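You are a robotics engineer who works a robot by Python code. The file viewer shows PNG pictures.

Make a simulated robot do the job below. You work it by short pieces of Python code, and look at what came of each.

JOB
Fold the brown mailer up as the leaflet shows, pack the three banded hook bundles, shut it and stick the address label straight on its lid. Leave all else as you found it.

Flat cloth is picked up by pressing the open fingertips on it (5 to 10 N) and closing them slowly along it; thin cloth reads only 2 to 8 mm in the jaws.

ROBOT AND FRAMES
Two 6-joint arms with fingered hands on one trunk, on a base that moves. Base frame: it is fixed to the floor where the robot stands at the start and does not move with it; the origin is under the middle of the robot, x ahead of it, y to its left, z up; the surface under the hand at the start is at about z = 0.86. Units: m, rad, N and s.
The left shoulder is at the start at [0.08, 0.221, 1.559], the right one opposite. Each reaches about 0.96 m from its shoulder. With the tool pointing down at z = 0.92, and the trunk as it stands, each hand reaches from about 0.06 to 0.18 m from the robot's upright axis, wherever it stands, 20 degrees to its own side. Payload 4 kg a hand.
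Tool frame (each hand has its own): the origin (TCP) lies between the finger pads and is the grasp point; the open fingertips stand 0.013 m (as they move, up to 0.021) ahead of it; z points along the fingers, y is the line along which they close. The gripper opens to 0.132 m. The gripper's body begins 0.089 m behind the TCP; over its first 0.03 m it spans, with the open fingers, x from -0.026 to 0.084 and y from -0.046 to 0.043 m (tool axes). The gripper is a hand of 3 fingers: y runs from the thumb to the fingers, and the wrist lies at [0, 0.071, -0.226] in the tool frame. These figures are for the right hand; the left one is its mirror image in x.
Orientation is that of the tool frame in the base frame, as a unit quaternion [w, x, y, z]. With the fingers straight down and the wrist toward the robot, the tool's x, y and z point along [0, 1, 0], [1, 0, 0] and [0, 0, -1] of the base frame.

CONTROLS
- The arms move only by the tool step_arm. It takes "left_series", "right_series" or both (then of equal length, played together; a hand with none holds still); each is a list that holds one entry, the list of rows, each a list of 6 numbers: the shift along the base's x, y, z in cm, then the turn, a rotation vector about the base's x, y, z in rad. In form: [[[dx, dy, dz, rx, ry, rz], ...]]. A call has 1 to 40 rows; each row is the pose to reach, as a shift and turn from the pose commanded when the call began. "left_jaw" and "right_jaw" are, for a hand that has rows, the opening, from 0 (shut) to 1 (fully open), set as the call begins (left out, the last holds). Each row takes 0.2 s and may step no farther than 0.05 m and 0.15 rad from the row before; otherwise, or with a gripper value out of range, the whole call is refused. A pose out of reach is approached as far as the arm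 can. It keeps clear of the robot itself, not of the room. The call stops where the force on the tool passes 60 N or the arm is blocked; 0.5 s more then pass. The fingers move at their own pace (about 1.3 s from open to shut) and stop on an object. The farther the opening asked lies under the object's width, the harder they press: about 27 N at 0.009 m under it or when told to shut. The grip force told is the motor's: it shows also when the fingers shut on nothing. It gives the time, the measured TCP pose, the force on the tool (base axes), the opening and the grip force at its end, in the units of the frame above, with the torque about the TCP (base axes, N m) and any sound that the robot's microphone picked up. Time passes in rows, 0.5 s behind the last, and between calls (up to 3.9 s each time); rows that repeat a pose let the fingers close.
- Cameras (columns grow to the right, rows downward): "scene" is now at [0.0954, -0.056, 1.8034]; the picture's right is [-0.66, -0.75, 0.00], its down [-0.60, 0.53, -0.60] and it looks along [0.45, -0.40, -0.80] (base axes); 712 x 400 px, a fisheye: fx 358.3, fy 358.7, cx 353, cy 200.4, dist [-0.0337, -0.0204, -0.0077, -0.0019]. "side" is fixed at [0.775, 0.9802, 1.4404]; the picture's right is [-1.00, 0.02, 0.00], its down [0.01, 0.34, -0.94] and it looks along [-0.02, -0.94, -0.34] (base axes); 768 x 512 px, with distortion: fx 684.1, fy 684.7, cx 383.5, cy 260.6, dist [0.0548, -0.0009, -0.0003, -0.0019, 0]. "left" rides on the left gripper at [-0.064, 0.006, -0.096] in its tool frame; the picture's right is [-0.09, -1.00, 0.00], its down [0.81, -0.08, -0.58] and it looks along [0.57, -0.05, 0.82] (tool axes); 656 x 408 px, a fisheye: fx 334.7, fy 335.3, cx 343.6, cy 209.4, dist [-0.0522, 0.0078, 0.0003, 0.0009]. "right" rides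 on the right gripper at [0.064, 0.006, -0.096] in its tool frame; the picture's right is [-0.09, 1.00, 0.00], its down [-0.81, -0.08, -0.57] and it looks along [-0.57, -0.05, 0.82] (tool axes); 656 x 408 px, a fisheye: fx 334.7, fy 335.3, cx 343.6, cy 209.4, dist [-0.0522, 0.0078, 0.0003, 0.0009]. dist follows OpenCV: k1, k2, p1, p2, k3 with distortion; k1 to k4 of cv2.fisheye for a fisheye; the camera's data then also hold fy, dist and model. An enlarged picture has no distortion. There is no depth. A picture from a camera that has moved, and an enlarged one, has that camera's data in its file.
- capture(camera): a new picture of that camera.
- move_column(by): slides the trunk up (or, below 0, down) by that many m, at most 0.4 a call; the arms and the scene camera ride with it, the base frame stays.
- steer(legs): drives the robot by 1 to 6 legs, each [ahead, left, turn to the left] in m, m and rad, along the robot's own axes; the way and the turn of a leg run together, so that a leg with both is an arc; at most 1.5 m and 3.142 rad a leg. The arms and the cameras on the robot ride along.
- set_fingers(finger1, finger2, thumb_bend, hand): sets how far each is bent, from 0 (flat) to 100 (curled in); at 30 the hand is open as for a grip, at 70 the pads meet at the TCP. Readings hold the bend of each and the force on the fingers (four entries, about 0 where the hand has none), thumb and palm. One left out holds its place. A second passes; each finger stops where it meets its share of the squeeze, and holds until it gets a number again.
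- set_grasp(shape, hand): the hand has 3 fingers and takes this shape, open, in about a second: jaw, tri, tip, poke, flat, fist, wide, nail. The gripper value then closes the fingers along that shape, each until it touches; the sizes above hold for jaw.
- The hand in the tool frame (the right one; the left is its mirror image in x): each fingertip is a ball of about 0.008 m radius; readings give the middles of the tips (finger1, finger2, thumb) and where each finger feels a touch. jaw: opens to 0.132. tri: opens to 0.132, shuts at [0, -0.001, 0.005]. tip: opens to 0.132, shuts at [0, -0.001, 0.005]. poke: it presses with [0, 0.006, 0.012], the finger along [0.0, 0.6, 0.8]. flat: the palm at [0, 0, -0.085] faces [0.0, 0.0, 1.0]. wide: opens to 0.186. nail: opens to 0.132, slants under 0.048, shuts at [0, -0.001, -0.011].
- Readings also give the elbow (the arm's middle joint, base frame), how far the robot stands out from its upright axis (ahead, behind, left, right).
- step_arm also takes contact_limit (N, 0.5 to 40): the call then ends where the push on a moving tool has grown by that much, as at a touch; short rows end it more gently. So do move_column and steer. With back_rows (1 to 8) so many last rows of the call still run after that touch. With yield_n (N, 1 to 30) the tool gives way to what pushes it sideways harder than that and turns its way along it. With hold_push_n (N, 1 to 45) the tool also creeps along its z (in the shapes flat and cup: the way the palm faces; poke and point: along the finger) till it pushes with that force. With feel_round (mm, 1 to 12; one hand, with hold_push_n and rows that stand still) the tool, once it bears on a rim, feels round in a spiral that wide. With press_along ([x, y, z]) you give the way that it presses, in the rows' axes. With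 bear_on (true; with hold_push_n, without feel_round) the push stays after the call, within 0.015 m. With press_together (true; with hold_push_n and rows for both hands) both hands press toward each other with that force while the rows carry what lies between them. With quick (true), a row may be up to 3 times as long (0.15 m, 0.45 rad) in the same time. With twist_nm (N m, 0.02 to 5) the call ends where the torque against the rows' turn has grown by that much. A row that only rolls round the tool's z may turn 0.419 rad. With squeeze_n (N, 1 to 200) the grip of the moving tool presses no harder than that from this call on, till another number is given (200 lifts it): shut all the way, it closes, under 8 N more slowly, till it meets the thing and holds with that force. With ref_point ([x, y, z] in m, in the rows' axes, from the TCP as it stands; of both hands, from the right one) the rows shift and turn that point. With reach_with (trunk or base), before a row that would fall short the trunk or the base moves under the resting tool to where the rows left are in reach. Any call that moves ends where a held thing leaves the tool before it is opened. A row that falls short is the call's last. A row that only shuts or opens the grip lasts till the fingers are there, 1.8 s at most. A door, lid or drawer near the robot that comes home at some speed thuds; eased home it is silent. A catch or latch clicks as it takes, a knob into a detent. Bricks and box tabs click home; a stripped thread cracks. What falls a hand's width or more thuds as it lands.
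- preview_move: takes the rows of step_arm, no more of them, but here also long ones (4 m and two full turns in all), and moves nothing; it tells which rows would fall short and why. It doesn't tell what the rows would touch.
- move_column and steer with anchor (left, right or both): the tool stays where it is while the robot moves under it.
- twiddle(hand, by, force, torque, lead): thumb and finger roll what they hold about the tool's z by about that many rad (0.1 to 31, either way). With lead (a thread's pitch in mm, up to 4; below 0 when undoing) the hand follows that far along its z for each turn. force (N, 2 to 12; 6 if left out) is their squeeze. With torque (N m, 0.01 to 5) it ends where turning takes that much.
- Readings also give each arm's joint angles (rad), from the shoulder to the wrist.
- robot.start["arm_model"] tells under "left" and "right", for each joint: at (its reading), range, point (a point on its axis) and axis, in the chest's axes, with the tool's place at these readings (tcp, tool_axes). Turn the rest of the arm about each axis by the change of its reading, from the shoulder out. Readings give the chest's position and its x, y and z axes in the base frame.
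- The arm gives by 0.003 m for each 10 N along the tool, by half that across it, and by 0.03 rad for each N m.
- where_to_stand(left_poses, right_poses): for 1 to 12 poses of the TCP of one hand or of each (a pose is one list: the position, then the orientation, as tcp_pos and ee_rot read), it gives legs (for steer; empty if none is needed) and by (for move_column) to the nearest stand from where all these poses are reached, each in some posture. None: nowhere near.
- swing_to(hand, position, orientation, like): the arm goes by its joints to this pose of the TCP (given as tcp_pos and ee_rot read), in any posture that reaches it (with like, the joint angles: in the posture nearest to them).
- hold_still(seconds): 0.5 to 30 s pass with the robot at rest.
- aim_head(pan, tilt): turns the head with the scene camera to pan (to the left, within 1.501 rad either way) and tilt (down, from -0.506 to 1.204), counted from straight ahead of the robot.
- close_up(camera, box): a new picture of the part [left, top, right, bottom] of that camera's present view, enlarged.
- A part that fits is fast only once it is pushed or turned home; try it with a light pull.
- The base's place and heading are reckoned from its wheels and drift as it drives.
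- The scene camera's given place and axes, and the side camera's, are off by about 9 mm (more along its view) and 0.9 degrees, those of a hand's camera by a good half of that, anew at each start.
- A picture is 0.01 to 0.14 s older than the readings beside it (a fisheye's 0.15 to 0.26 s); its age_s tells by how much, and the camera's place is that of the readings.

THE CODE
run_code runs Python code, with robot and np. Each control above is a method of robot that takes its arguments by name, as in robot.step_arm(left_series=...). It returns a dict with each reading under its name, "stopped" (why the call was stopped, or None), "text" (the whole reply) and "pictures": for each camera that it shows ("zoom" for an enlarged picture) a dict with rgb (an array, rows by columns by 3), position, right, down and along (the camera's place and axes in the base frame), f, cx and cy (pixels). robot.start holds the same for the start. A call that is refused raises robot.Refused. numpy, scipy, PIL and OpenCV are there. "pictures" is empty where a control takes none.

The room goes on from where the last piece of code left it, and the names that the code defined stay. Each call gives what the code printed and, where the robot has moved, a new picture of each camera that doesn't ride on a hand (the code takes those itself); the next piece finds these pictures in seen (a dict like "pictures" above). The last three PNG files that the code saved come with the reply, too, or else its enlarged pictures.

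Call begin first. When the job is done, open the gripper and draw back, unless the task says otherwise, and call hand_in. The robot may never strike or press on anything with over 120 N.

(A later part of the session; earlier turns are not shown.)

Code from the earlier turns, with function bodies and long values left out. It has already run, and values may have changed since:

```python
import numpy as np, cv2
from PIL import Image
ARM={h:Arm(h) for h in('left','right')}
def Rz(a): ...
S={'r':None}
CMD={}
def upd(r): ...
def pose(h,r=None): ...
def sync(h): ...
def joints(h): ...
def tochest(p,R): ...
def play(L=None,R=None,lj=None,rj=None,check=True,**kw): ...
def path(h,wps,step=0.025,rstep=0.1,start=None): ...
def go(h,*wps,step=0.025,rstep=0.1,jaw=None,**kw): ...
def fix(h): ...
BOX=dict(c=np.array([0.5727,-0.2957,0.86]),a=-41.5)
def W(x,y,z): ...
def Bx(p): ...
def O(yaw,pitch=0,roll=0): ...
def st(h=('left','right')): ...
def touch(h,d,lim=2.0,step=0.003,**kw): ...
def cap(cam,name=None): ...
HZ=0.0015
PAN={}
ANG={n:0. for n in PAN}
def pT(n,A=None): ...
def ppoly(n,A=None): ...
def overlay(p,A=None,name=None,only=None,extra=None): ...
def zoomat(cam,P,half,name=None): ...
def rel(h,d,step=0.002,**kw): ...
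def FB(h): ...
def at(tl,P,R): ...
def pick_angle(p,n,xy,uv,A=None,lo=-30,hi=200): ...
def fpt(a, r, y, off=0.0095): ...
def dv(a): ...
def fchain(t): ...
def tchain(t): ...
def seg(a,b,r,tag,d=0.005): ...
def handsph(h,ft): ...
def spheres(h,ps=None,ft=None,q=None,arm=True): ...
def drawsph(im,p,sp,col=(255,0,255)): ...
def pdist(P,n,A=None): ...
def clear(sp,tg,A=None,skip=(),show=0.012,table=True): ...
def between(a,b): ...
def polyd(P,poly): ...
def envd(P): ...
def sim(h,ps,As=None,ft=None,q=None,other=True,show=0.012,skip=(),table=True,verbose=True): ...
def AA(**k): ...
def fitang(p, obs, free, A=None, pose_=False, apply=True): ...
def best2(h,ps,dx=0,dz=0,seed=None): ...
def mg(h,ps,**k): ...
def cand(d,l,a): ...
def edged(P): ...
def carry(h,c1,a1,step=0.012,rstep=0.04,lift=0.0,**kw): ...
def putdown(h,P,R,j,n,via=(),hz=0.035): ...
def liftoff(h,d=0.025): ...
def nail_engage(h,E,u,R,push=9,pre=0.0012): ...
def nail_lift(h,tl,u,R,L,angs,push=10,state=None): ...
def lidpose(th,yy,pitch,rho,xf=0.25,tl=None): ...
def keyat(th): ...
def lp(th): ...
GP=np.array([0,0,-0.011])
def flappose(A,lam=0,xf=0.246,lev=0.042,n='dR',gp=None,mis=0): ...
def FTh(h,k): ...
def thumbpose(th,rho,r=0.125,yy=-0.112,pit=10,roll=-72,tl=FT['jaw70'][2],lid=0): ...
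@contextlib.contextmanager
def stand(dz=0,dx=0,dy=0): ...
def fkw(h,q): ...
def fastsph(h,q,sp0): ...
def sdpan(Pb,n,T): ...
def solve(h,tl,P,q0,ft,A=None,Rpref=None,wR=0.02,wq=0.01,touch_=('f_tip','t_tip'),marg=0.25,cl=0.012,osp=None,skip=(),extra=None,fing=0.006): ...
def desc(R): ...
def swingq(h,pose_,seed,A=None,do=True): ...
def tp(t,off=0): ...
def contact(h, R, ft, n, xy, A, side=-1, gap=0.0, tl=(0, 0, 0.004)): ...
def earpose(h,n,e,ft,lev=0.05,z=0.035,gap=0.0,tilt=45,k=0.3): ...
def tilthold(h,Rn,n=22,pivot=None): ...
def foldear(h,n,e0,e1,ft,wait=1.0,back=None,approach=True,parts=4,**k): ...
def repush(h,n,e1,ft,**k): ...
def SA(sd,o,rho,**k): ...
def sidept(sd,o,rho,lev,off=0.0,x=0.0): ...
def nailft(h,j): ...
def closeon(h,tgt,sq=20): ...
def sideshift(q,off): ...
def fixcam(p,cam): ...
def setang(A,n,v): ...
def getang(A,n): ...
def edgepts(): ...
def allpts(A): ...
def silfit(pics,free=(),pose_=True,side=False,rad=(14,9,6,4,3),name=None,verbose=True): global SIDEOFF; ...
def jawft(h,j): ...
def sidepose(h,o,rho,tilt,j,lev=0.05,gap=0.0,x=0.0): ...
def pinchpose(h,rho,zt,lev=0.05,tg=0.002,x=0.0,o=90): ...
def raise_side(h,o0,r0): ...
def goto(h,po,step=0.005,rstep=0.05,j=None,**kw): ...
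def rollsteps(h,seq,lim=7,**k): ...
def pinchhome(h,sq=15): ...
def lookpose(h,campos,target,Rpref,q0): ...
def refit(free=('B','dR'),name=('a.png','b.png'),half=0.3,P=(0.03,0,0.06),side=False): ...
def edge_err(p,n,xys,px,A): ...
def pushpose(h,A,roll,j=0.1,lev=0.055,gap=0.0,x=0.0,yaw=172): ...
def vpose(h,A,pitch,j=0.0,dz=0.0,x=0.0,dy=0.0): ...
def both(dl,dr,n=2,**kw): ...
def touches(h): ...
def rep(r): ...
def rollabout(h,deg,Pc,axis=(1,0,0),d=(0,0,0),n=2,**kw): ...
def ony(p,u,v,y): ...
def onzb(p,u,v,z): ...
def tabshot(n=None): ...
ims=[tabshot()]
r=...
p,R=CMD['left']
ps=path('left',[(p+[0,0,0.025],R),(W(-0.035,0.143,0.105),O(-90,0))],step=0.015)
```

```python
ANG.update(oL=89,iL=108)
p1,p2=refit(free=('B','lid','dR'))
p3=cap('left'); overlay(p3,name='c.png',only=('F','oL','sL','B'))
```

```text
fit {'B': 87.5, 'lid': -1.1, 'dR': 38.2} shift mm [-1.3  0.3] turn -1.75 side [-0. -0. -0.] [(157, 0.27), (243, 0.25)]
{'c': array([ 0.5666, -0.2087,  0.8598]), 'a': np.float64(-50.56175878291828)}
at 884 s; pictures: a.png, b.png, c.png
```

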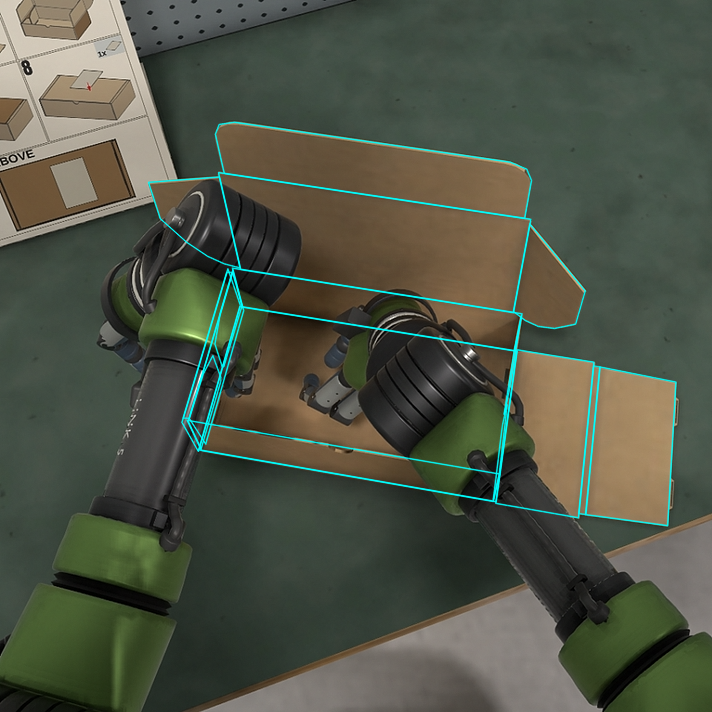

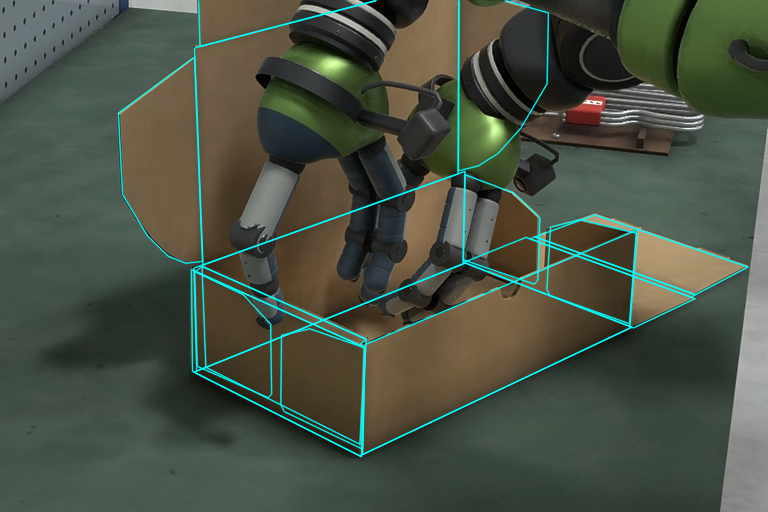

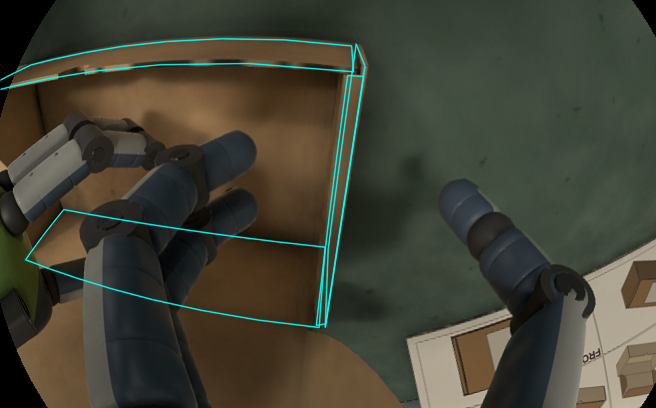

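```python
A0=dict(ANG); pL=vpose('left',A0,22,0.2,dz=0.008,x=0.0,dy=0.0005)
ps=path('left',[(pL[0]+[0,0,0.012],pL[1]),pL],step=0.012); sim('left',ps,ft=jawft('left',0.2)); play(L=ps,lj=0.2,contact_limit=4); fix('left')
touch('left',[0,0,-0.016],lim=3); r=rel('left',[0,0,-0.002],step=0.001); rep(r); print(touches('left'))
pR=(W(0.0,0.04,0.042),O(178,0,-28)); ps=path('right',[pR,(W(-0.012,0.04,0.042),pR[1])],step=0.004); sim('right',ps,ft=jawft('right',0.35))
go('right',pR,jaw=0.35,step=0.008,contact_limit=3); 
def cornershot():
    return np.asarray(zoomat('side',(-0.075,0.14,0.072),0.012)['rgb'])[130:330,200:656]
ims=[cornershot()]
for k in range(8):
    r=rel('right',[-0.002,0,0],step=0.002); print(Bx(pose('right')[0]),FB('right').round(1),r['right_finger forces'],FB('left').round(1))
    if max(r['right_finger forces'][:2])>0.3 or FB('right')[0]>1.5: break
ims.append(cornershot()); Image.fromarray(np.vstack(ims)).save('a.png'); cap('right','b.png')
```

```text
left n 5 margin 0.32 other (73, 'f_mid', 'f_prox', 0) | iL/f_tip:10@4 oL/f_tip:12@4 sL/f_tip:8@4
STOP stopped in row 5 (left hand): the force on the tool changed by as much as was asked; the commanded pose now lies on the row's line, as far along as the tool got
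[[-0.0115, 0.1351, 0.0884], [0.0006, 0.1755, 0.0729]] [0.9 0.9 3.7] [ 0.7 -0.9  0.2] [0.4, 2.9, 0.0, 0.0, 0.1, 0.1] 0.0
[array([-0.0109,  0.1342,  0.0805]), array([0.0112, 0.1346, 0.0798]), None]
right n 7 margin 1.05 other (79, 'f_tip', 'f_tip', 2) | F/f_mid:5@6 F/f_prox:4@6 F/f_tip:12@6
[0.0003 0.0397 0.0423] [-0.5 -0.5  0.7] [0.0, 0.0, 0.0, 0.1, 0.1, 0.1] [-0.4 -0.   4.7]
[-0.0024  0.0391  0.0431] [ 0.6 -0.   0.8] [0.0, 0.0, 0.0, 0.0, 0.0, 0.2] [-0.9  0.3  4.1]
[-0.0052  0.0377  0.0428] [ 0.  -0.8 -0.8] [0.0, 0.1, 0.1, 0.0, 0.0, 0.0] [-0.5  0.4  4.3]
[-0.0066  0.0392  0.0436] [ 0.2  0.4 -0.1] [0.0, 0.1, 0.0, 0.0, 0.1, 0.1] [-0.  -0.2  2.9]
[-0.0087  0.0378  0.0446] [0.3 0.  0. ] [0.0, 0.0, 0.0, 0.1, 0.0, 0.0] [-0.2 -0.4  1.9]
[-0.0114  0.0386  0.0426] [-0.1  0.6  0.1] [0.0, 0.1, 0.1, 0.0, 0.0, 0.0] [-0.1 -0.7  2.8]
[-0.0121  0.0378  0.043 ] [1.  0.6 0.9] [1.1, 0.0, 0.1, 0.1, 0.0, 0.1] [-0.6  0.1  3.4]
at 895 s; pictures: scene, side, a.png, b.png
```

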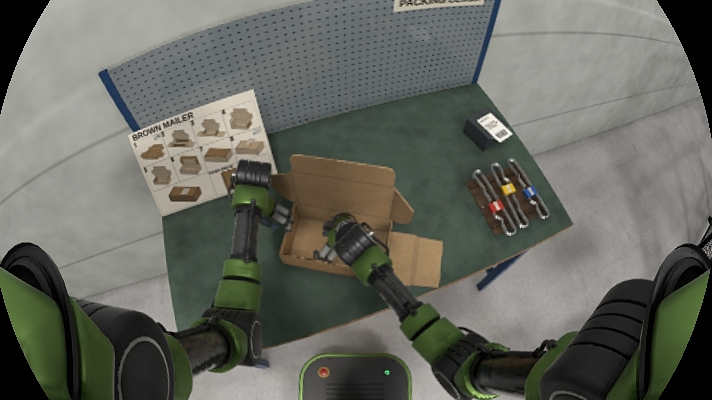

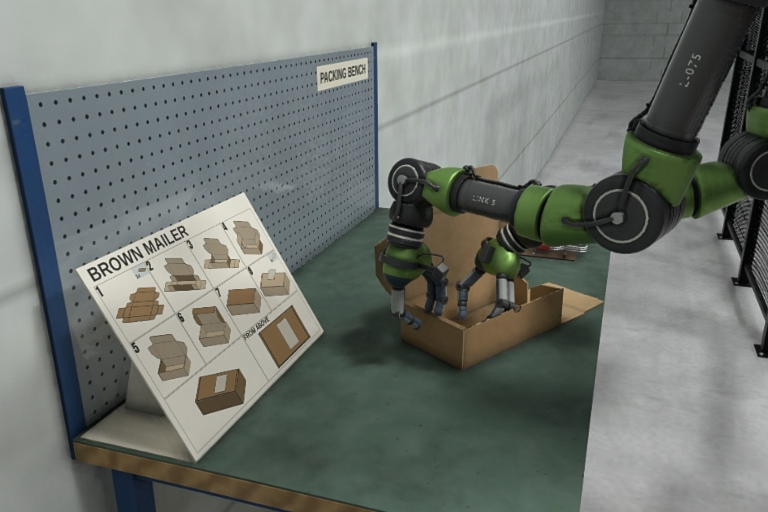

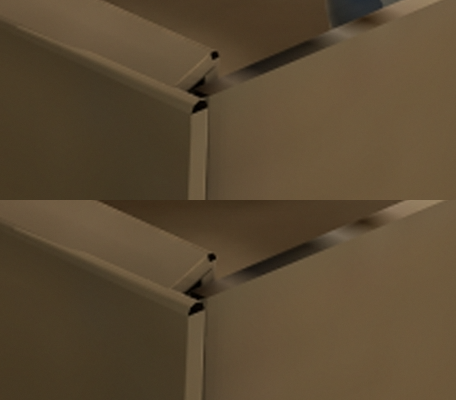

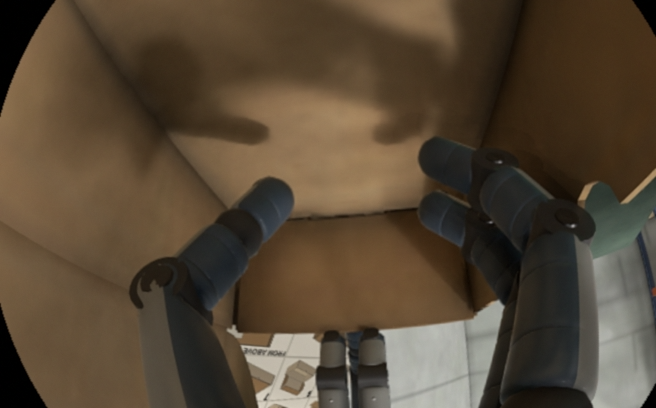

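```python
def tabshot(x=0.04,half=0.022):
    p=zoomat('right',(x,0.134,0.004),half); return np.asarray(p['rgb'])[230:430]
rel('right',[0.003,0,0],step=0.003); rel('right',[0,0.035,0],step=0.008); fix('right')
r=rel('left',[0,0,-0.005],step=0.001); rep(r)
ims=[cornershot()]; im2=[tabshot(0.03)]
for k in range(4):
    r=rel('right',[-0.002,0,0],step=0.002); print(Bx(pose('right')[0]),FB('right').round(1),r['right_finger forces'],FB('left').round(1))
    if FB('right')[0]>3.5: break
ims.append(cornershot()); im2.append(tabshot(0.03))
for k in range(4):
    r=rel('left',[0,0,-0.002],step=0.001); rep(r)
    if 'click' in r['text'] or FB('left')[2]>26: break
ims.append(cornershot()); im2.append(tabshot(0.03))
Image.fromarray(np.vstack(ims)).save('a.png'); Image.fromarray(np.vstack(im2)).save('b.png'); print(touches('left'))
```

```text
[[-0.011, 0.1353, 0.0876], [0.0007, 0.1767, 0.0715]] [-2.4  1.8 14.6] [0.5 0.5 0.7] [3.8, 10.6, 0.0, 0.1, 0.0, 0.0] 0.1
[-0.0133  0.0768  0.0422] [0.8 0.2 0.5] [0.7, 0.1, 0.0, 0.0, 0.0, 0.0] [-3.6  0.9 14.7]
[-0.0148  0.0772  0.0407] [ 0.8  0.1 -0.1] [0.8, 0.0, 0.0, 0.0, 0.0, 0.0] [-3.3  1.5 14.8]
[-0.0172  0.0767  0.0423] [ 1.1  0.5 -0.1] [0.7, 0.0, 0.0, 0.0, 0.0, 0.0] [-3.7  1.3 14.4]
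[-0.0175  0.0765  0.042 ] [ 0.5 -0.7  0.5] [0.8, 0.1, 0.1, 0.0, 0.0, 0.0] [-3.9  0.2 15.2]
[[-0.0109, 0.1364, 0.0877], [0.0009, 0.1762, 0.0716]] [-5.2  1.2 19.5] [ 1.2  0.5 -0.1] [6.8, 12.5, 0.1, 0.0, 0.0, 0.1] 0.0
[[-0.0108, 0.1355, 0.0881], [0.0009, 0.1763, 0.0714]] [-3.9  1.8 22.1] [ 0.8 -1.2 -0.9] [8.8, 13.9, 0.0, 0.1, 0.0, 0.0] 0.0
[[-0.0108, 0.136, 0.0878], [0.001, 0.1768, 0.0711]] [-4.2  2.  27.8] [-0.1 -0.7 -0.9] [8.8, 18.8, 0.0, 0.0, 0.0, 0.1] 0.1
[array([-0.0114,  0.1358,  0.0802]), array([0.0119, 0.1358, 0.081 ]), None]
at 904 s; pictures: scene, side, a.png, b.png
```

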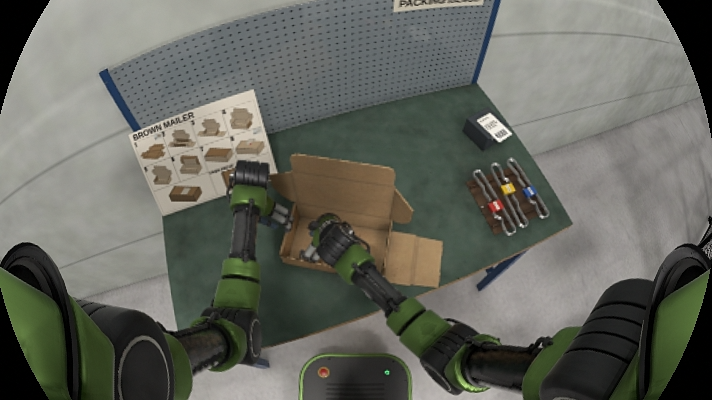

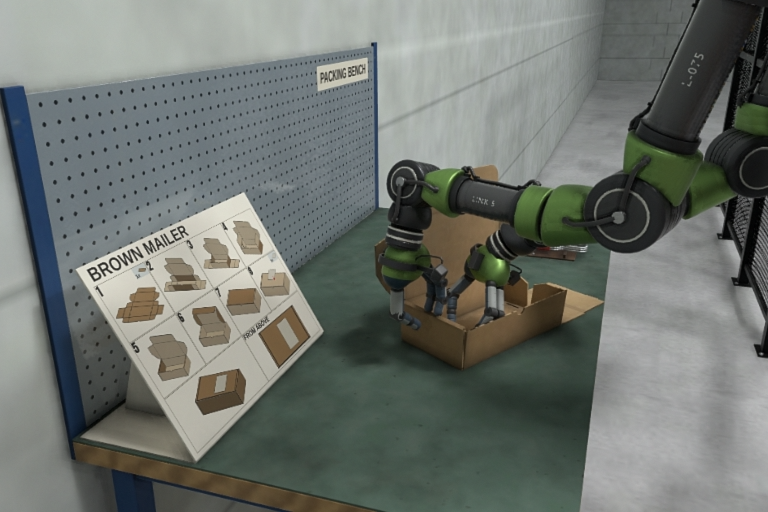

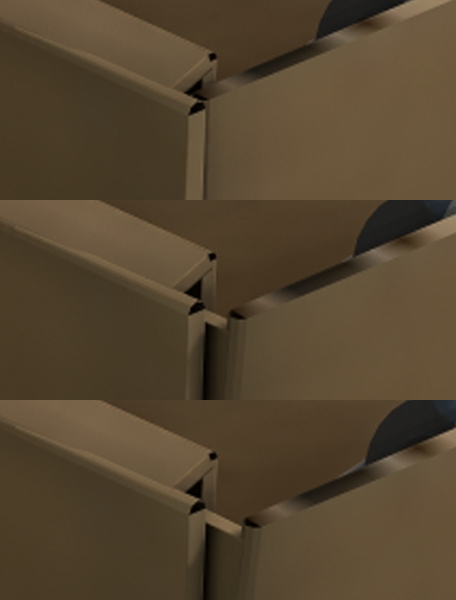

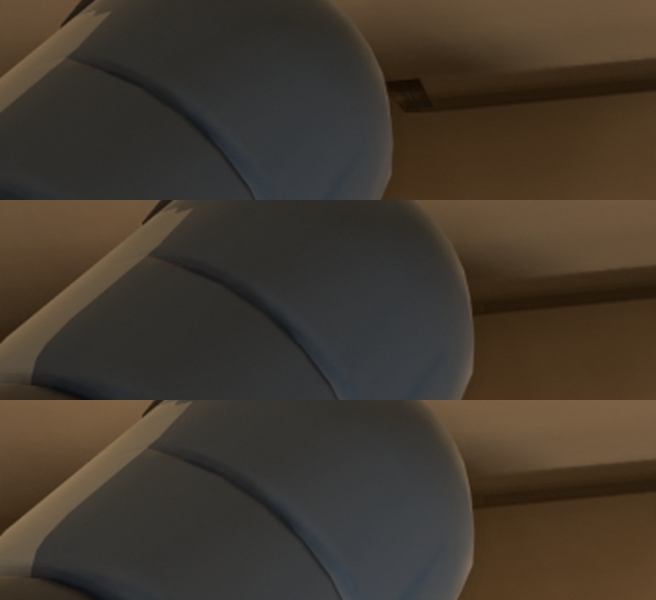

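```python
r=rel('right',[0.016,0,0],step=0.004); ims=[cornershot()]
r=rel('left',[0,0,0.03],step=0.004); fix('left'); ims.append(cornershot())
r=go('right',(W(0.003,0.06,0.05),O(178,0,-33)),jaw=0.0,step=0.01,contact_limit=3); fix('right'); st()
Image.fromarray(np.vstack(ims)).save('c.png')
pr=zoomat('right',(0.041,0.132,0.003),0.024,'a.png'); pf=zoomat('right',(-0.041,0.132,0.003),0.024,'b.png'); print(Bx(pr['position']))
```

```text
left B [0.0019 0.1564 0.102 ] cmd-meas [-0.0002  0.     -0.0005] F_B [-0.4 -0.2 -0.3] op 0.0273 g 0.0 ff [0.0, 0.0, 0.1, 0.0, 0.0, 0.1]
right B [0.0025 0.0595 0.0495] cmd-meas [0.0005 0.0005 0.0005] F_B [-0.8  0.3 -0.1] op 0.0 g 26.4 ff [0.1, 0.0, 0.0, 0.1, 0.0, 0.1]
[-0.0031 -0.0472  0.0966]
at 910 s; pictures: scene, side, c.png, a.png, b.png
```

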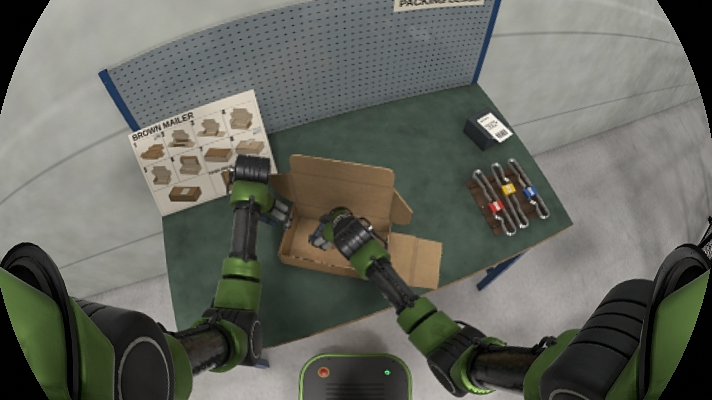

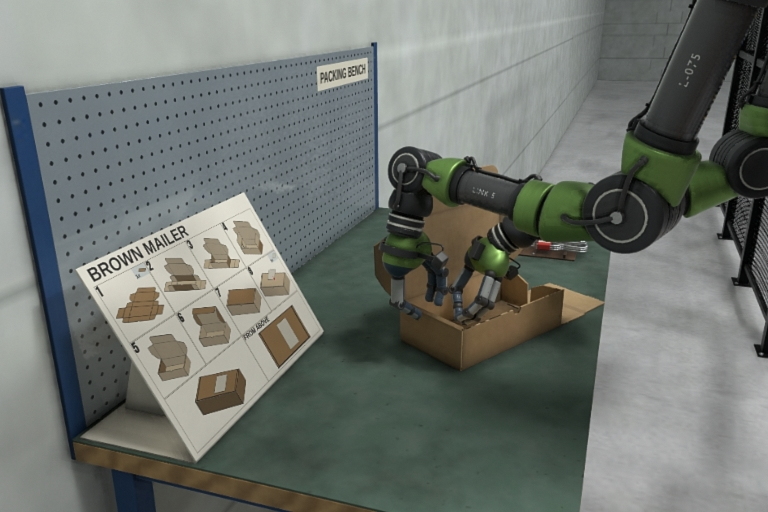

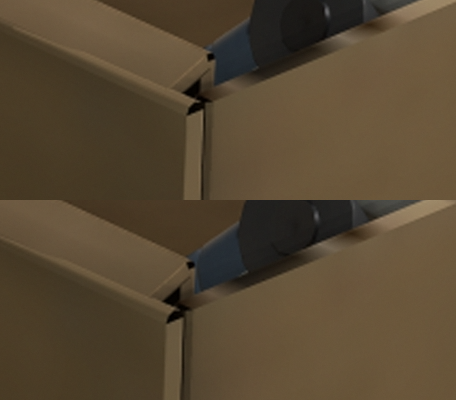

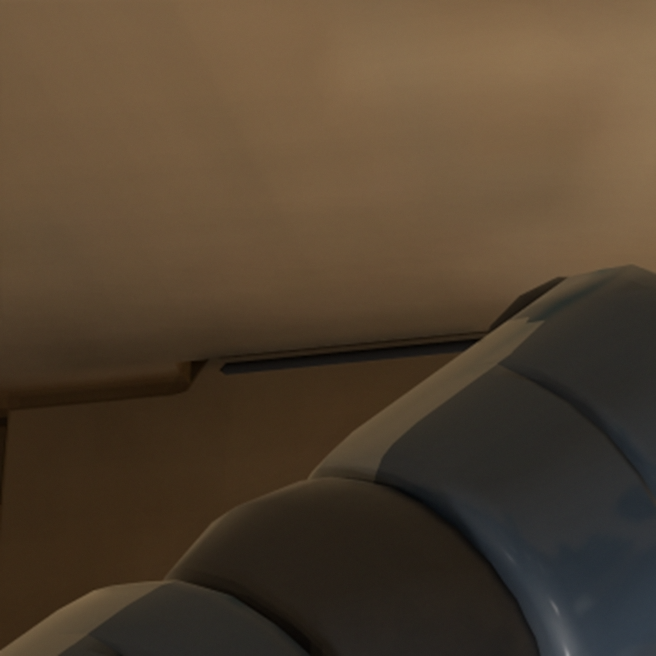

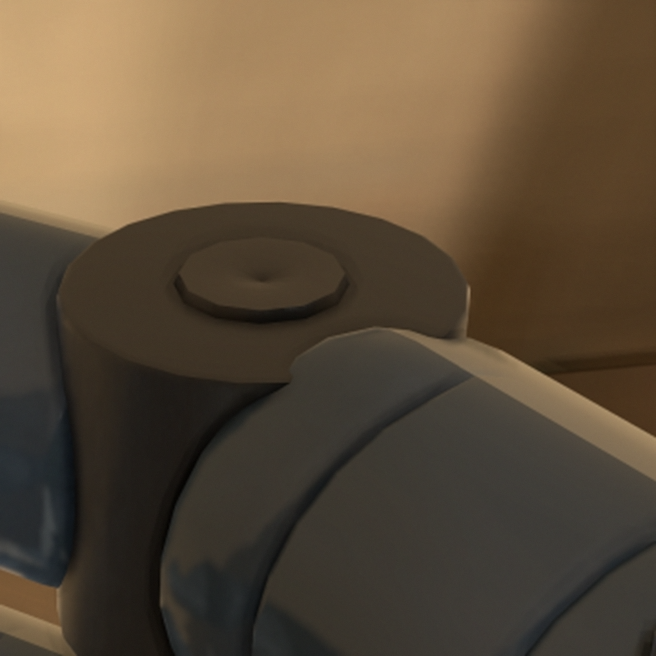

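```python
ps=path('right',[(W(0.0,0.07,0.075),O(178,0,-46))],step=0.01); sim('right',ps); play(R=ps,rj=0.1,contact_limit=3); st('right')
cap('right','c.png')
pr=zoomat('right',(0.041,0.132,0.003),0.024,'a.png'); pf=zoomat('right',(-0.041,0.132,0.003),0.024,'b.png'); print(Bx(pr['position']))
```

```text
right n 3 margin 1.01 other (43, 'f_tip', 'f_tip', 2) | 
right B [-0.0007  0.0704  0.0772] cmd-meas [ 0.0007 -0.0004 -0.0022] F_B [-0.7 -0.1 -0.5] op 0.0115 g 0.0 ff [0.0, 0.0, 0.0, 0.1, 0.0, 0.0]
[-0.0081 -0.0447  0.0979]
at 912 s; pictures: scene, side, c.png, a.png, b.png
```

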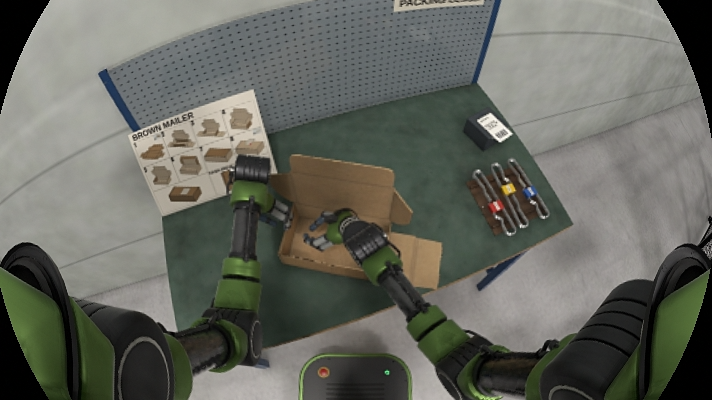

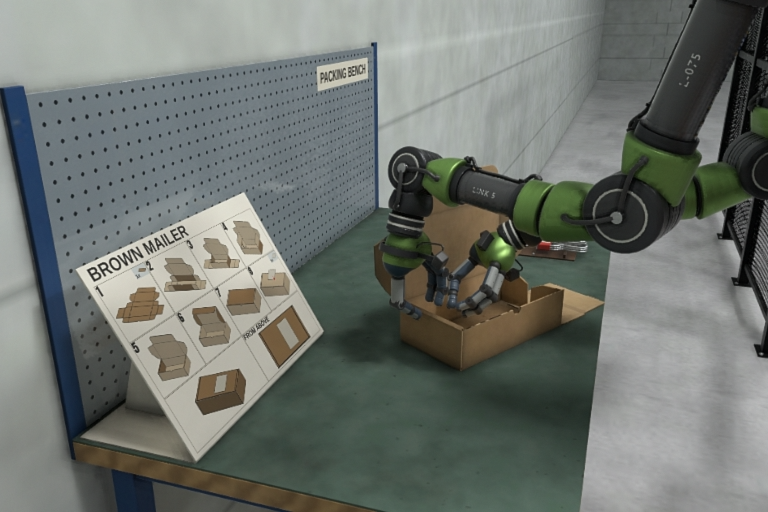

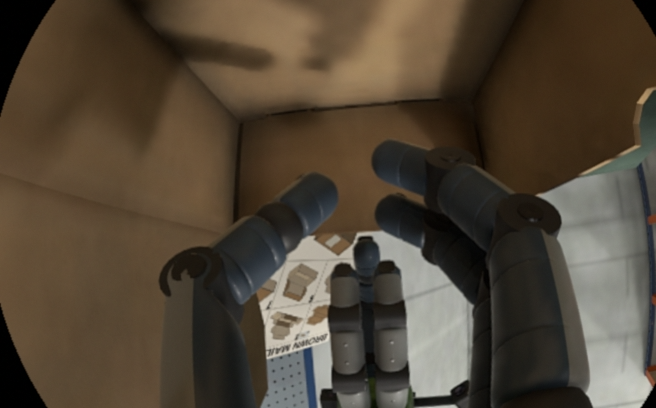

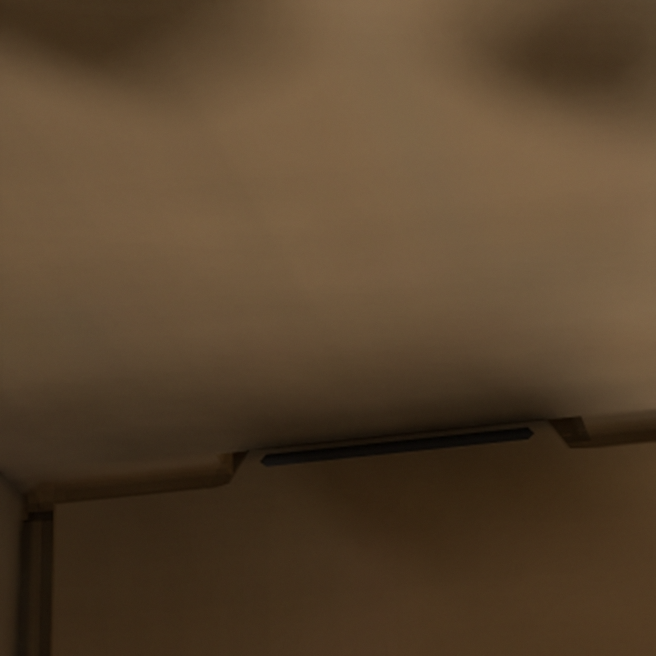

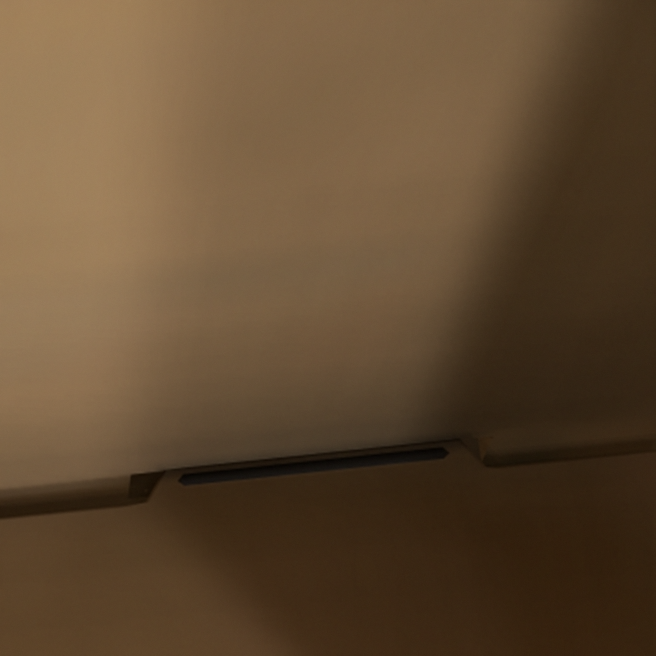

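```python
for k in ('lid','tuck','dR','dL'): print(k,PAN[k][:3],PAN[k][3][:,:2].round(4).tolist())
print(ppoly('dR').round(3))
SOUNDS=[]
_upd0=upd
def upd(r):
    for l in r['text'].split('\n'):
        if any(w in l.lower() for w in ('click','sound','heard','microph','thud','crack','snap')): SOUNDS.append((r.get('time'),l)); print('  SOUND:',l)
    return _upd0(r)
print([k for k in S['r'].keys()])
```

```text
lid ('B', (0.1515, 0, 0.0015), (0, -1, 0)) [[0.1515, -0.13], [0.301, -0.13], [0.301, 0.13], [0.1515, 0.13]]
tuck ('lid', (0.3005, 0, 0.0015), (0, -1, 0)) [[0.301, -0.125], [0.352, -0.125], [0.365, -0.12], [0.3705, -0.107], [0.3705, 0.107], [0.365, 0.12], [0.352, 0.125], [0.301, 0.125]]
dR ('lid', (0, -0.1293, 0.0015), (-1, 0, 0)) [[0.154, -0.13], [0.157, -0.145], [0.166, -0.16], [0.185, -0.177], [0.218, -0.196], [0.272, -0.196], [0.295, -0.13]]
dL ('lid', (0, 0.1293, 0.0015), (1, 0, 0)) [[0.154, 0.13], [0.157, 0.145], [0.166, 0.16], [0.185, 0.177], [0.218, 0.196], [0.272, 0.196], [0.295, 0.13]]
[[ 0.079 -0.13   0.079]
 [ 0.07  -0.142  0.083]
 [ 0.062 -0.153  0.092]
 [ 0.052 -0.167  0.112]
 [ 0.043 -0.182  0.145]
 [ 0.046 -0.182  0.199]
 [ 0.088 -0.13   0.22 ]]
['stopped', 'text', 'time', 'left_tcp_pos', 'left_ee_rot', 'left_force', 'left_ft_torque', 'left_opening', 'left_grip_force', 'left_shape', 'left_bend', 'left_finger forces', 'left_fingertips', 'left_joint angles', 'left_elbow', 'right_tcp_pos', 'right_ee_rot', 'right_force', 'right_ft_torque', 'right_opening', 'right_grip_force', 'right_shape', 'right_bend', 'right_finger forces', 'right_fingertips', 'right_joint angles', 'right_elbow', "right joints allow a turn about the tool's z of", 'trunk travel left (down, up)', 'robot x, y, heading', 'stands out', 'chest position', 'chest axes', 'head pan, tilt', 'pictures']
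at 912 s; pictures: none, as the robot has not moved
```

```python
def flaptop(A,n='dR',tilt=15,xf=0.262,lev=0.036,back=0.0,mis=0):
    s=-1 if n=='dR' else 1; T=pT(n,A); z=np.array([-np.cos(np.radians(tilt)),-s*np.sin(np.radians(tilt)),0]); y_=np.array([0,0,1.])
    P=(T@np.r_[np.array([xf,s*(0.1293+lev),HZ])-back*z,1])[:3]
    return at(GP,P,Rz(BOX['a'])@T[:3,:3]@np.stack([np.cross(y_,z),y_,z],1)@Rz(mis))
print(GP)
pre=flaptop(ANG,back=0.055)
ps=path('right',[(W(-0.01,0.04,0.11),O(170,0,-40)),(W(-0.03,-0.08,0.16),O(155,0,-25)),(W(-0.01,-0.17,0.24),O(145,0,-18)),pre],step=0.02)
q=sim('right',ps,ft=jawft('right',0.25)); print(q)
for tl_ in (15,25):
    As=[AA(dR=a) for a in np.linspace(38,-45,15)]; ps2=[flaptop(A,tilt=tl_) for A in As]
    print(sim('right',ps2,As,ft=jawft('right',0.0),q=q,skip=('dR',),other=None))
```

```text
[ 0.     0.    -0.011]
right n 21 margin 0.33 other (46, 'f_tip', 'f_mid', 0) | 
[-0.2881  0.0423  2.0014 -0.493  -1.5576 -2.0453]
IK FAIL row 9 of 15 [-0.0652  0.1213  1.7318  0.2483 -1.2117 -3.002 ]
None
IK FAIL row 9 of 15 [ 0.0175  0.1211  1.693   0.447  -1.1955 -3.002 ]
None
at 912 s; pictures: none, as the robot has not moved
```

```python
print(ARM['right'].rng.round(2).tolist(), Bx(np.array(S['r']['chest position'])))
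def flipq(q):
    q=q.copy(); q[3]+=-np.pi if q[3]>0 else np.pi; q[4]*=-1; q[5]+=np.pi if q[5]<0 else -np.pi; return q
for tl_ in (15,25,35,45):
    As=[AA(dR=a) for a in np.linspace(38,-42,15)]; ps2=[flaptop(A,tilt=tl_) for A in As]
    for nm,q0 in (('same',q),('flip',flipq(q))):
        q1,e=ARM['right'].ik(*tochest(*ps2[0]),q0); print(tl_,nm,q1.round(2),round(e,4))
        if e<1e-3: print('   ',sim('right',ps2,As,ft=jawft('right',0.0),q=q1,skip=('dR',),other=None))
```

```text
[[-1.87, 1.87], [-1.15, 2.16], [0.03, 2.57], [-2.86, 2.86], [-2.01, 2.01], [-3.0, 3.0]] [-0.4674 -0.1319  0.7047]
15 same [-0.31  0.03  1.86 -0.51 -1.42 -1.96] 0.0
IK FAIL row 9 of 15 [-0.0709  0.1129  1.7426  0.2215 -1.2059 -3.002 ]
    None
15 flip [-0.31  0.03  1.86  2.64  1.42  1.19] 0.0
IK FAIL row 4 of 15 [-0.1881  0.0301  1.851   2.8623  1.2382  0.7236]
    None
25 same [-0.27 -0.06  1.92 -0.44 -1.26 -1.88] 0.0001
IK FAIL row 9 of 15 [ 0.0127  0.1088  1.7087  0.4217 -1.1834 -3.002 ]
    None
25 flip [-0.27 -0.06  1.92  2.7   1.26  1.26] 0.0001
IK FAIL row 2 of 15 [-0.1852 -0.056   1.9114  2.8623  1.1586  0.9998]
    None
35 same [-0.22 -0.15  1.96 -0.38 -1.06 -1.8 ] 0.0
IK FAIL row 9 of 15 [ 0.0891  0.1107  1.6507  0.6221 -1.1654 -3.002 ]
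    None
35 flip [-0.22 -0.15  1.96  2.76  1.06  1.34] 0.0
IK FAIL row 1 of 15 [-0.1699 -0.1412  1.9464  2.8623  1.0142  1.181 ]
    None
45 same [-0.18 -0.22  1.96 -0.33 -0.85 -1.73] 0.0001
IK FAIL row 8 of 15 [ 0.1458  0.0644  1.6386  0.7595 -1.0877 -3.002 ]
    None
45 flip [-0.18 -0.22  1.96  2.81  0.85  1.42] 0.0001
IK FAIL row 1 of 15 [-0.1125 -0.2099  1.9462  2.8623  0.8107  1.2037]
    None
at 912 s; pictures: none, as the robot has not moved
```

```python
As=[AA(dR=a) for a in np.linspace(38,-50,23)]
for dxb,dyb in ((0,-0.15),(0,-0.25),(0.05,-0.25),(0.08,-0.3),(0.1,-0.35)):
    d=Rz(BOX['a'])@np.array([dxb,dyb,0])
    with stand(0,d[0],d[1]):
        ps2=[flaptop(A,tilt=20) for A in As]; q1,e=ARM['right'].ik(*tochest(*ps2[0]),q); print((dxb,dyb),q1.round(2),round(e,4))
        print('   ',sim('right',ps2,As,ft=jawft('right',0.0),q=q1,skip=('dR',),other=None))
        qh,e=ARM['left'].ik(*tochest(W(0,0.03,0.016),O(-155)),np.array([-0.3,0.1,1.4,0.3,-1.2,1.9])); print('    holder',qh.round(2),round(e,4))
print(joints('left'),joints('right'))
```

```text
@contextlib.contextmanager
(0, -0.15) [-0.4   0.36  1.4  -0.54 -1.3  -1.76] 0.0
IK FAIL row 14 of 23 [-0.1872  0.4865  1.1908  0.2987 -1.015  -3.002 ]
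    None
    holder [-0.15  0.33  1.04 -0.39 -0.75  3.  ] 0.2359
(0, -0.25) [-0.45  0.68  0.88 -0.6  -1.16 -1.6 ] 0.0
IK FAIL row 14 of 23 [-0.2626  0.8956  0.4597  0.3267 -0.6854 -3.002 ]
    None
    holder [-0.01  0.64  0.52 -0.37 -0.51  3.  ] 0.2113
(0.05, -0.25) [-0.53  0.64  0.95 -0.62 -1.23 -1.55] 0.0001
IK FAIL row 15 of 23 [-0.326   0.8013  0.6396  0.3075 -0.7671 -3.002 ]
    None
    holder [ 0.07  0.45  0.83 -0.22 -0.6   3.  ] 0.1473
(0.08, -0.3) [-0.59  0.88  0.51 -0.69 -1.1  -1.36] 0.0
IK FAIL row 13 of 23 [-0.4156  1.0919  0.0643  0.1241 -0.4391 -2.745 ]
    None
    holder [ 0.17  0.56  0.62 -0.12 -0.49  3.  ] 0.0991
(0.1, -0.35) [-0.63  0.94  0.43 -0.65 -1.1  -1.35] 0.0404
IK FAIL row 0 of 23 [-0.626   0.9406  0.4349 -0.6545 -1.0954 -1.3545]
    None
    holder [ 0.25  0.88  0.03 -0.04 -0.2   3.  ] 0.0574
[ 0.007  0.147  1.536 -0.307 -1.621 -1.784] [-0.559  0.003  1.396 -0.122 -0.387 -1.977]
at 912 s; pictures: none, as the robot has not moved
```

```python
for dx,dy in ((0,-0.1),(0,-0.2),(0.05,-0.2),(0.05,-0.3),(0.0,-0.35)):
    with stand(0,dx,dy):
        ps2=[flaptop(A,tilt=20) for A in As]; q1,e=ARM['right'].ik(*tochest(*ps2[0]),q); print((dx,dy),Bx(np.array(S['r']['chest position'])).round(2),q1.round(2),round(e,4))
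        print('   ',sim('right',ps2,As,ft=jawft('right',0.0),q=q1,skip=('dR',),other=None))
        qh,e=ARM['left'].ik(*tochest(W(0,0.03,0.016),O(-155)),np.array([-0.3,0.1,1.4,-0.3,-1.2,-0.3])); print('    holder',qh.round(2),round(e,4))
```

```text
(0, -0.1) [-0.45 -0.23  0.7 ] [-0.52  0.09  1.77 -0.58 -1.45 -1.71] 0.0
IK FAIL row 16 of 23 [-0.2229  0.2078  1.5989  0.3531 -1.1667 -3.002 ]
    None
    holder [-0.17 -0.06  1.49 -0.39 -0.82 -2.53] 0.0
(0, -0.2) [-0.43 -0.33  0.7 ] [-0.71  0.24  1.58 -0.64 -1.51 -1.54] 0.0
IK FAIL row 18 of 23 [-0.4028  0.334   1.419   0.3433 -1.0982 -3.002 ]
    None
    holder [ 0.11 -0.07  1.5  -0.14 -0.74 -2.92] 0.0
(0.05, -0.2) [-0.38 -0.32  0.7 ] [-0.79  0.14  1.71 -0.66 -1.58 -1.5 ] 0.0001
IK FAIL row 19 of 23 [-0.4349  0.2295  1.5651  0.3641 -1.1473 -3.002 ]
    None
    holder [ 0.13 -0.2   1.62 -0.13 -0.73 -2.95] 0.0
(0.05, -0.3) [-0.37 -0.42  0.7 ] [-0.93  0.34  1.43 -0.69 -1.61 -1.34] 0.0
IK FAIL row 20 of 23 [-0.6021  0.3887  1.3345  0.3152 -1.0452 -3.002 ]
    None
    holder [ 0.45 -0.11  1.56  0.17 -0.76 -3.  ] 0.1261
(0.0, -0.35) [-0.41 -0.48  0.7 ] [-0.91  0.56  1.09 -0.69 -1.5  -1.28] 0.0
IK FAIL row 20 of 23 [-0.6243  0.6186  0.9619  0.3297 -0.9028 -3.002 ]
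    None
    holder [ 0.51  0.08  1.36  0.22 -0.76 -3.  ] 0.1546
at 912 s; pictures: none, as the robot has not moved
```

```python
def flapcouple(A,al=40,j=0.2,tau=35,xf=0.253,lev=0.033,back=0.0,h='right'):
    n='dR'; s=-1; T=pT(n,A); t=np.radians(tau); a=np.radians(al)
    z=np.array([-np.cos(t),-s*np.sin(t),0]); u=np.array([np.sin(t),-s*np.cos(t),0]); y_=np.cos(a)*u-np.sin(a)*np.array([0,0,1.])
    P=(T@np.r_[np.array([xf,s*(0.1293+lev),HZ])-back*z,1])[:3]; ft=jawft(h,j)
    return at((ft[0]+ft[2])/2,P,Rz(BOX['a'])@T[:3,:3]@np.stack([np.cross(y_,z),y_,z],1))
for tau in (25,35,45):
    seq=[(38,62,0.05),(38,62,0.025),(38,62,0),(38,50,0)]+[(a,40,0) for a in np.linspace(38,-42,11)]
    As=[AA(dR=s_[0]) for s_ in seq]; ps2=[flapcouple(A,al=s_[1],tau=tau,back=s_[2]) for A,s_ in zip(As,seq)]
    q1=best2('right',ps2[0]); print(tau,q1)
    if q1 is not None: print('   ',sim('right',ps2,As,ft=jawft('right',0.2),q=q1,other=None))
```

```text
25 None
35 None
45 None
at 912 s; pictures: none, as the robot has not moved
```

```python
def flapcouple(A,al=40,j=0.2,tau=35,xf=0.253,lev=0.033,back=0.0,h='right',rev=False):
    n='dR'; s=-1; T=pT(n,A); t=np.radians(tau); a=np.radians(al)
    z=np.array([-np.cos(t),-s*np.sin(t),0]); u=np.array([np.sin(t),-s*np.cos(t),0]); y_=(np.cos(a)*u-np.sin(a)*np.array([0,0,1.]))*(-1 if rev else 1)
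    P=(T@np.r_[np.array([xf,s*(0.1293+lev),HZ])-back*z,1])[:3]; ft=jawft(h,j)
    return at((ft[0]+ft[2])/2,P,Rz(BOX['a'])@T[:3,:3]@np.stack([np.cross(y_,z),y_,z],1))
def allik(h,po):
    pc,Rc=tochest(*po); so=[]
    for s in ([0,0.3,1.4,0.6,-1.1,1.8],[0,0.3,1.4,-0.6,-1.1,-1.8],[0,0.3,1.5,0,-1.5,0],[0,.3,1.5,1.2,-1.3,-1],[0,.3,1.5,-1.2,-1.3,1],[0,.3,1.5,-2.3,1.2,-0.5],[0,.3,1.5,2.3,1.2,0.5],[0,.3,1.5,-2.,1.2,2],[0,.3,1.5,2.,1.2,-2]):
        q,e=ARM[h].ik(pc,Rc,np.array(s,float),it=60)
        if e<1e-3 and not any(np.abs(q-o).max()<0.1 for o in so): so.append(q)
    return so
for rev in (False,True):
  for tau in (30,50):
    for a,al in ((38,60),(38,40),(10,40),(-15,40),(-40,40)):
        print(rev,tau,a,al,[q_.round(2).tolist() for q_ in allik('right',flapcouple(AA(dR=a),al=al,tau=tau,rev=rev))])
```

```text
False 30 38 60 []
False 30 38 40 []
False 30 10 40 []
False 30 -15 40 []
False 30 -40 40 []
False 50 38 60 [[0.13, 0.01, 1.73, 0.77, -1.92, 0.15], [0.13, 0.01, 1.73, -2.37, 1.92, -2.99]]
False 50 38 40 [[0.08, 0.01, 1.78, 0.55, -1.93, -0.13]]
False 50 10 40 []
False 50 -15 40 []
False 50 -40 40 [[0.0, 0.75, 0.62, 0.04, -1.95, -1.59]]
True 30 38 60 [[-0.18, -0.18, 1.98, -0.15, -0.83, -2.42]]
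True 30 38 40 [[-0.11, -0.2, 1.97, 0.23, -0.71, -3.0]]
True 30 10 40 [[0.1, -0.03, 1.79, 0.9, -1.08, 2.53], [0.1, -0.03, 1.79, -2.24, 1.08, -0.62]]
True 30 -15 40 [[0.15, 0.19, 1.51, 1.1, -1.45, 2.2], [0.15, 0.19, 1.51, -2.04, 1.45, -0.94]]
True 30 -40 40 [[0.12, 0.44, 1.13, 1.15, -1.76, 1.92], [0.12, 0.44, 1.13, -1.99, 1.76, -1.22]]
True 50 38 60 [[-0.08, -0.31, 1.93, 0.14, -0.36, -2.51]]
True 50 38 40 [[-0.01, -0.31, 1.88, 1.05, -0.35, 2.61], [-0.01, -0.31, 1.88, -2.09, 0.35, -0.53]]
True 50 10 40 [[0.24, -0.06, 1.64, 1.39, -1.05, 2.23], [0.24, -0.06, 1.64, -1.75, 1.05, -0.91]]
True 50 -15 40 [[0.26, 0.24, 1.26, 1.45, -1.49, 2.08], [0.26, 0.24, 1.26, -1.69, 1.49, -1.06]]
True 50 -40 40 [[0.19, 0.63, 0.61, 1.38, -1.82, 1.78], [0.19, 0.63, 0.61, -1.76, 1.82, -1.36]]
at 912 s; pictures: none, as the robot has not moved
```

```python
ps=path('right',[(W(-0.01,0.04,0.11),O(170,0,-40)),(W(-0.04,-0.08,0.16),O(165,0,-25)),(W(-0.05,-0.21,0.22),O(165,0,-22))],step=0.02)
if sim('right',ps,ft=jawft('right',0.25)) is not None: play(R=ps,rj=0.4,contact_limit=6)
p1,p2=refit(free=('B','lid','dR'),name=('a.png',None))
for tau in (35,42):
  for al0 in (40,46):
    seq=[(38,al0,0.07,0.42),(38,al0,0.035,0.42),(38,al0,0,0.42),(38,40,0,0.2)]+[(a,40,0,0.2) for a in np.linspace(38,-42,11)]
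    As=[AA(dR=s_[0]) for s_ in seq]; ps2=[flapcouple(A,al=s_[1],tau=tau,back=s_[2],j=s_[3],rev=True) for A,s_ in zip(As,seq)]
    for q1 in allik('right',ps2[0]):
        print(tau,al0,q1.round(2)); print('   ',sim('right',ps2,As,ft=np.array([jawft('right',s_[3]) for s_ in seq]),q=q1,other=None))
print(joints('right'))
```

```text
right n 18 margin 0.24 other (46, 'f_tip', 'f_mid', 0) | 
fit {'B': 87.1, 'lid': -0.5, 'dR': 38.5} shift mm [-1.9  3.1] turn -0.77 side [-0.  0. -0.] [(225, 0.25), (236, 0.25)]
{'c': array([ 0.5678, -0.2053,  0.8598]), 'a': np.float64(-51.334088408822694)}
35 40 [-0.01 -0.3   2.18 -2.79  0.77  0.07]
right n 15 margin 0.01 other (999,) | dR/f_mid:7@3 dR/f_tip:0@3 dR/t_mid:4@3 dR/t_tip:0@3 lid/t_tip:9@10
    [ 0.1336  0.4837  1.0225 -1.9286  1.7809 -1.2505]
35 46 [-0.04 -0.3   2.19  0.22 -0.78 -2.89]
IK FAIL row 3 of 15 [-0.1062 -0.2407  1.9661  0.2871 -0.5853 -3.002 ]
    None
42 40 [ 0.05 -0.37  2.16 -2.55  0.62 -0.11]
right n 15 margin 0.21 other (999,) | dR/f_mid:7@3 dR/f_tip:0@3 dR/t_mid:4@3 dR/t_tip:0@3 lid/t_tip:11@3
    [ 0.1588  0.5442  0.854  -1.8463  1.8008 -1.2892]
42 46 [ 0.02 -0.37  2.17 -2.72  0.61  0.11]
right n 15 margin 0.02 other (999,) | dR/f_mid:7@3 dR/f_tip:0@3 dR/t_mid:4@3 dR/t_tip:0@3 lid/t_tip:11@3
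    [ 0.1588  0.5442  0.854  -1.8463  1.8008 -1.2892]
[-0.113 -0.4    2.339 -0.089 -1.161 -2.449]
at 925 s; pictures: scene, side, a.png
```

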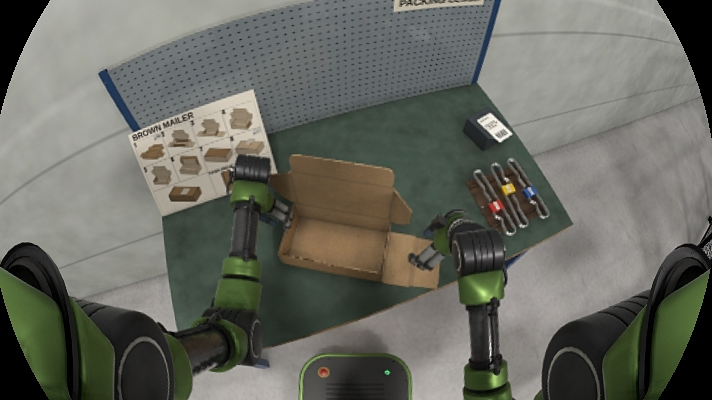

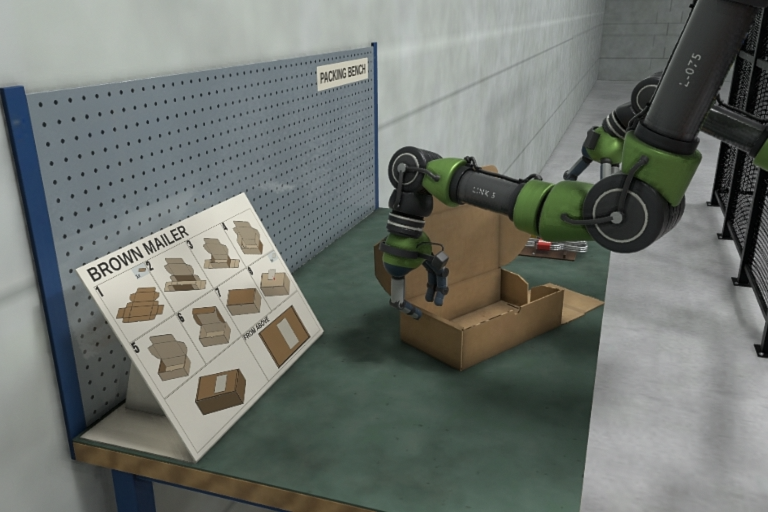

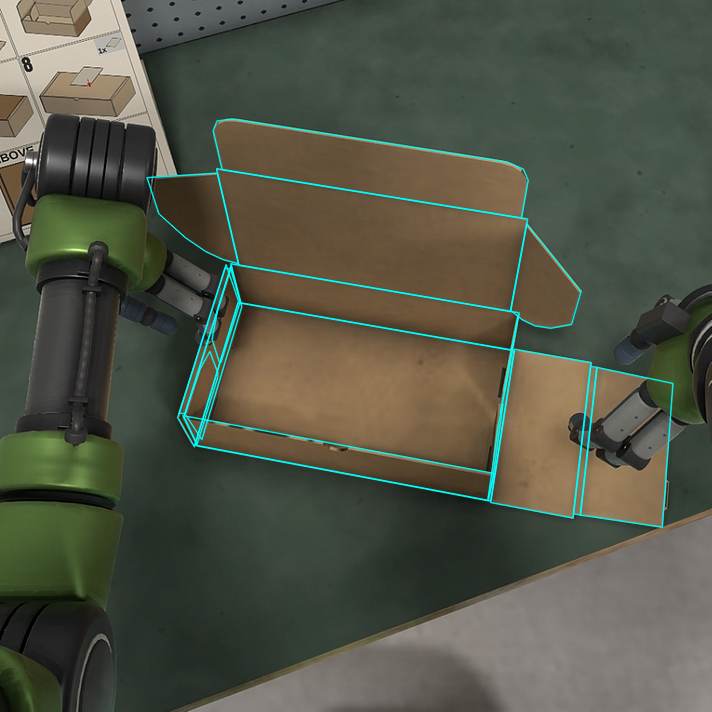

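```python
putdown('left',(0.002,0.02),O(-155),0.7,22,via=[(W(-0.005,0.13,0.135),O(-100,10)),(W(0.0,0.04,0.125),O(-150,0))])
FC=lambda a,j=0.2,back=0.0,al=40: flapcouple(AA(dR=a),al=al,tau=42,back=back,j=j,rev=True)
pre=FC(38,0.42,0.11); 
ok=swingq('right',pre,np.array([0.05,-0.37,2.16,-2.55,0.62,-0.11]))
st()
```

```text
left n 16 margin 0.35 other (114, 'wj', 'f_tip', 15) | F/f_mid:10@14 F/f_tip:11@14
STOP stopped in row 8 (left hand): the force on the tool changed by as much as was asked; the commanded pose now lies on the row's line, as far along as the tool got
left B [0.0013 0.0203 0.0169] cmd-meas [0. 0. 0.] F_B [-3.8  1.1 23. ] op 0.0921 g 0.0 ff [7.4, 7.8, 0.0, 0.0, 6.9, 0.0]
swing right [-0.113 -0.398  2.337 -0.091 -1.159 -2.449] -> [ 0.1373 -0.3963  2.2681 -2.5062  0.7322 -0.1462] {} (113, 'f_tip', 'wj')
right q [ 0.126 -0.407  2.276 -2.519  0.719 -0.134] err [-0.0014  0.0001  0.0004]
left B [0.0015 0.0203 0.017 ] cmd-meas [-0.0002  0.     -0.0001] F_B [-0.8  1.1 21.3] op 0.0896 g 0.5 ff [10.8, 3.4, 0.1, 0.1, 7.4, 0.0]
right B [ 0.0209 -0.2116  0.2695] cmd-meas [ 0.0009  0.001  -0.0004] F_B [-0.5  0.4 -1. ] op 0.0516 g 0.1 ff [0.0, 0.0, 0.0, 0.0, 0.0, 0.1]
at 939 s; pictures: scene, side
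```

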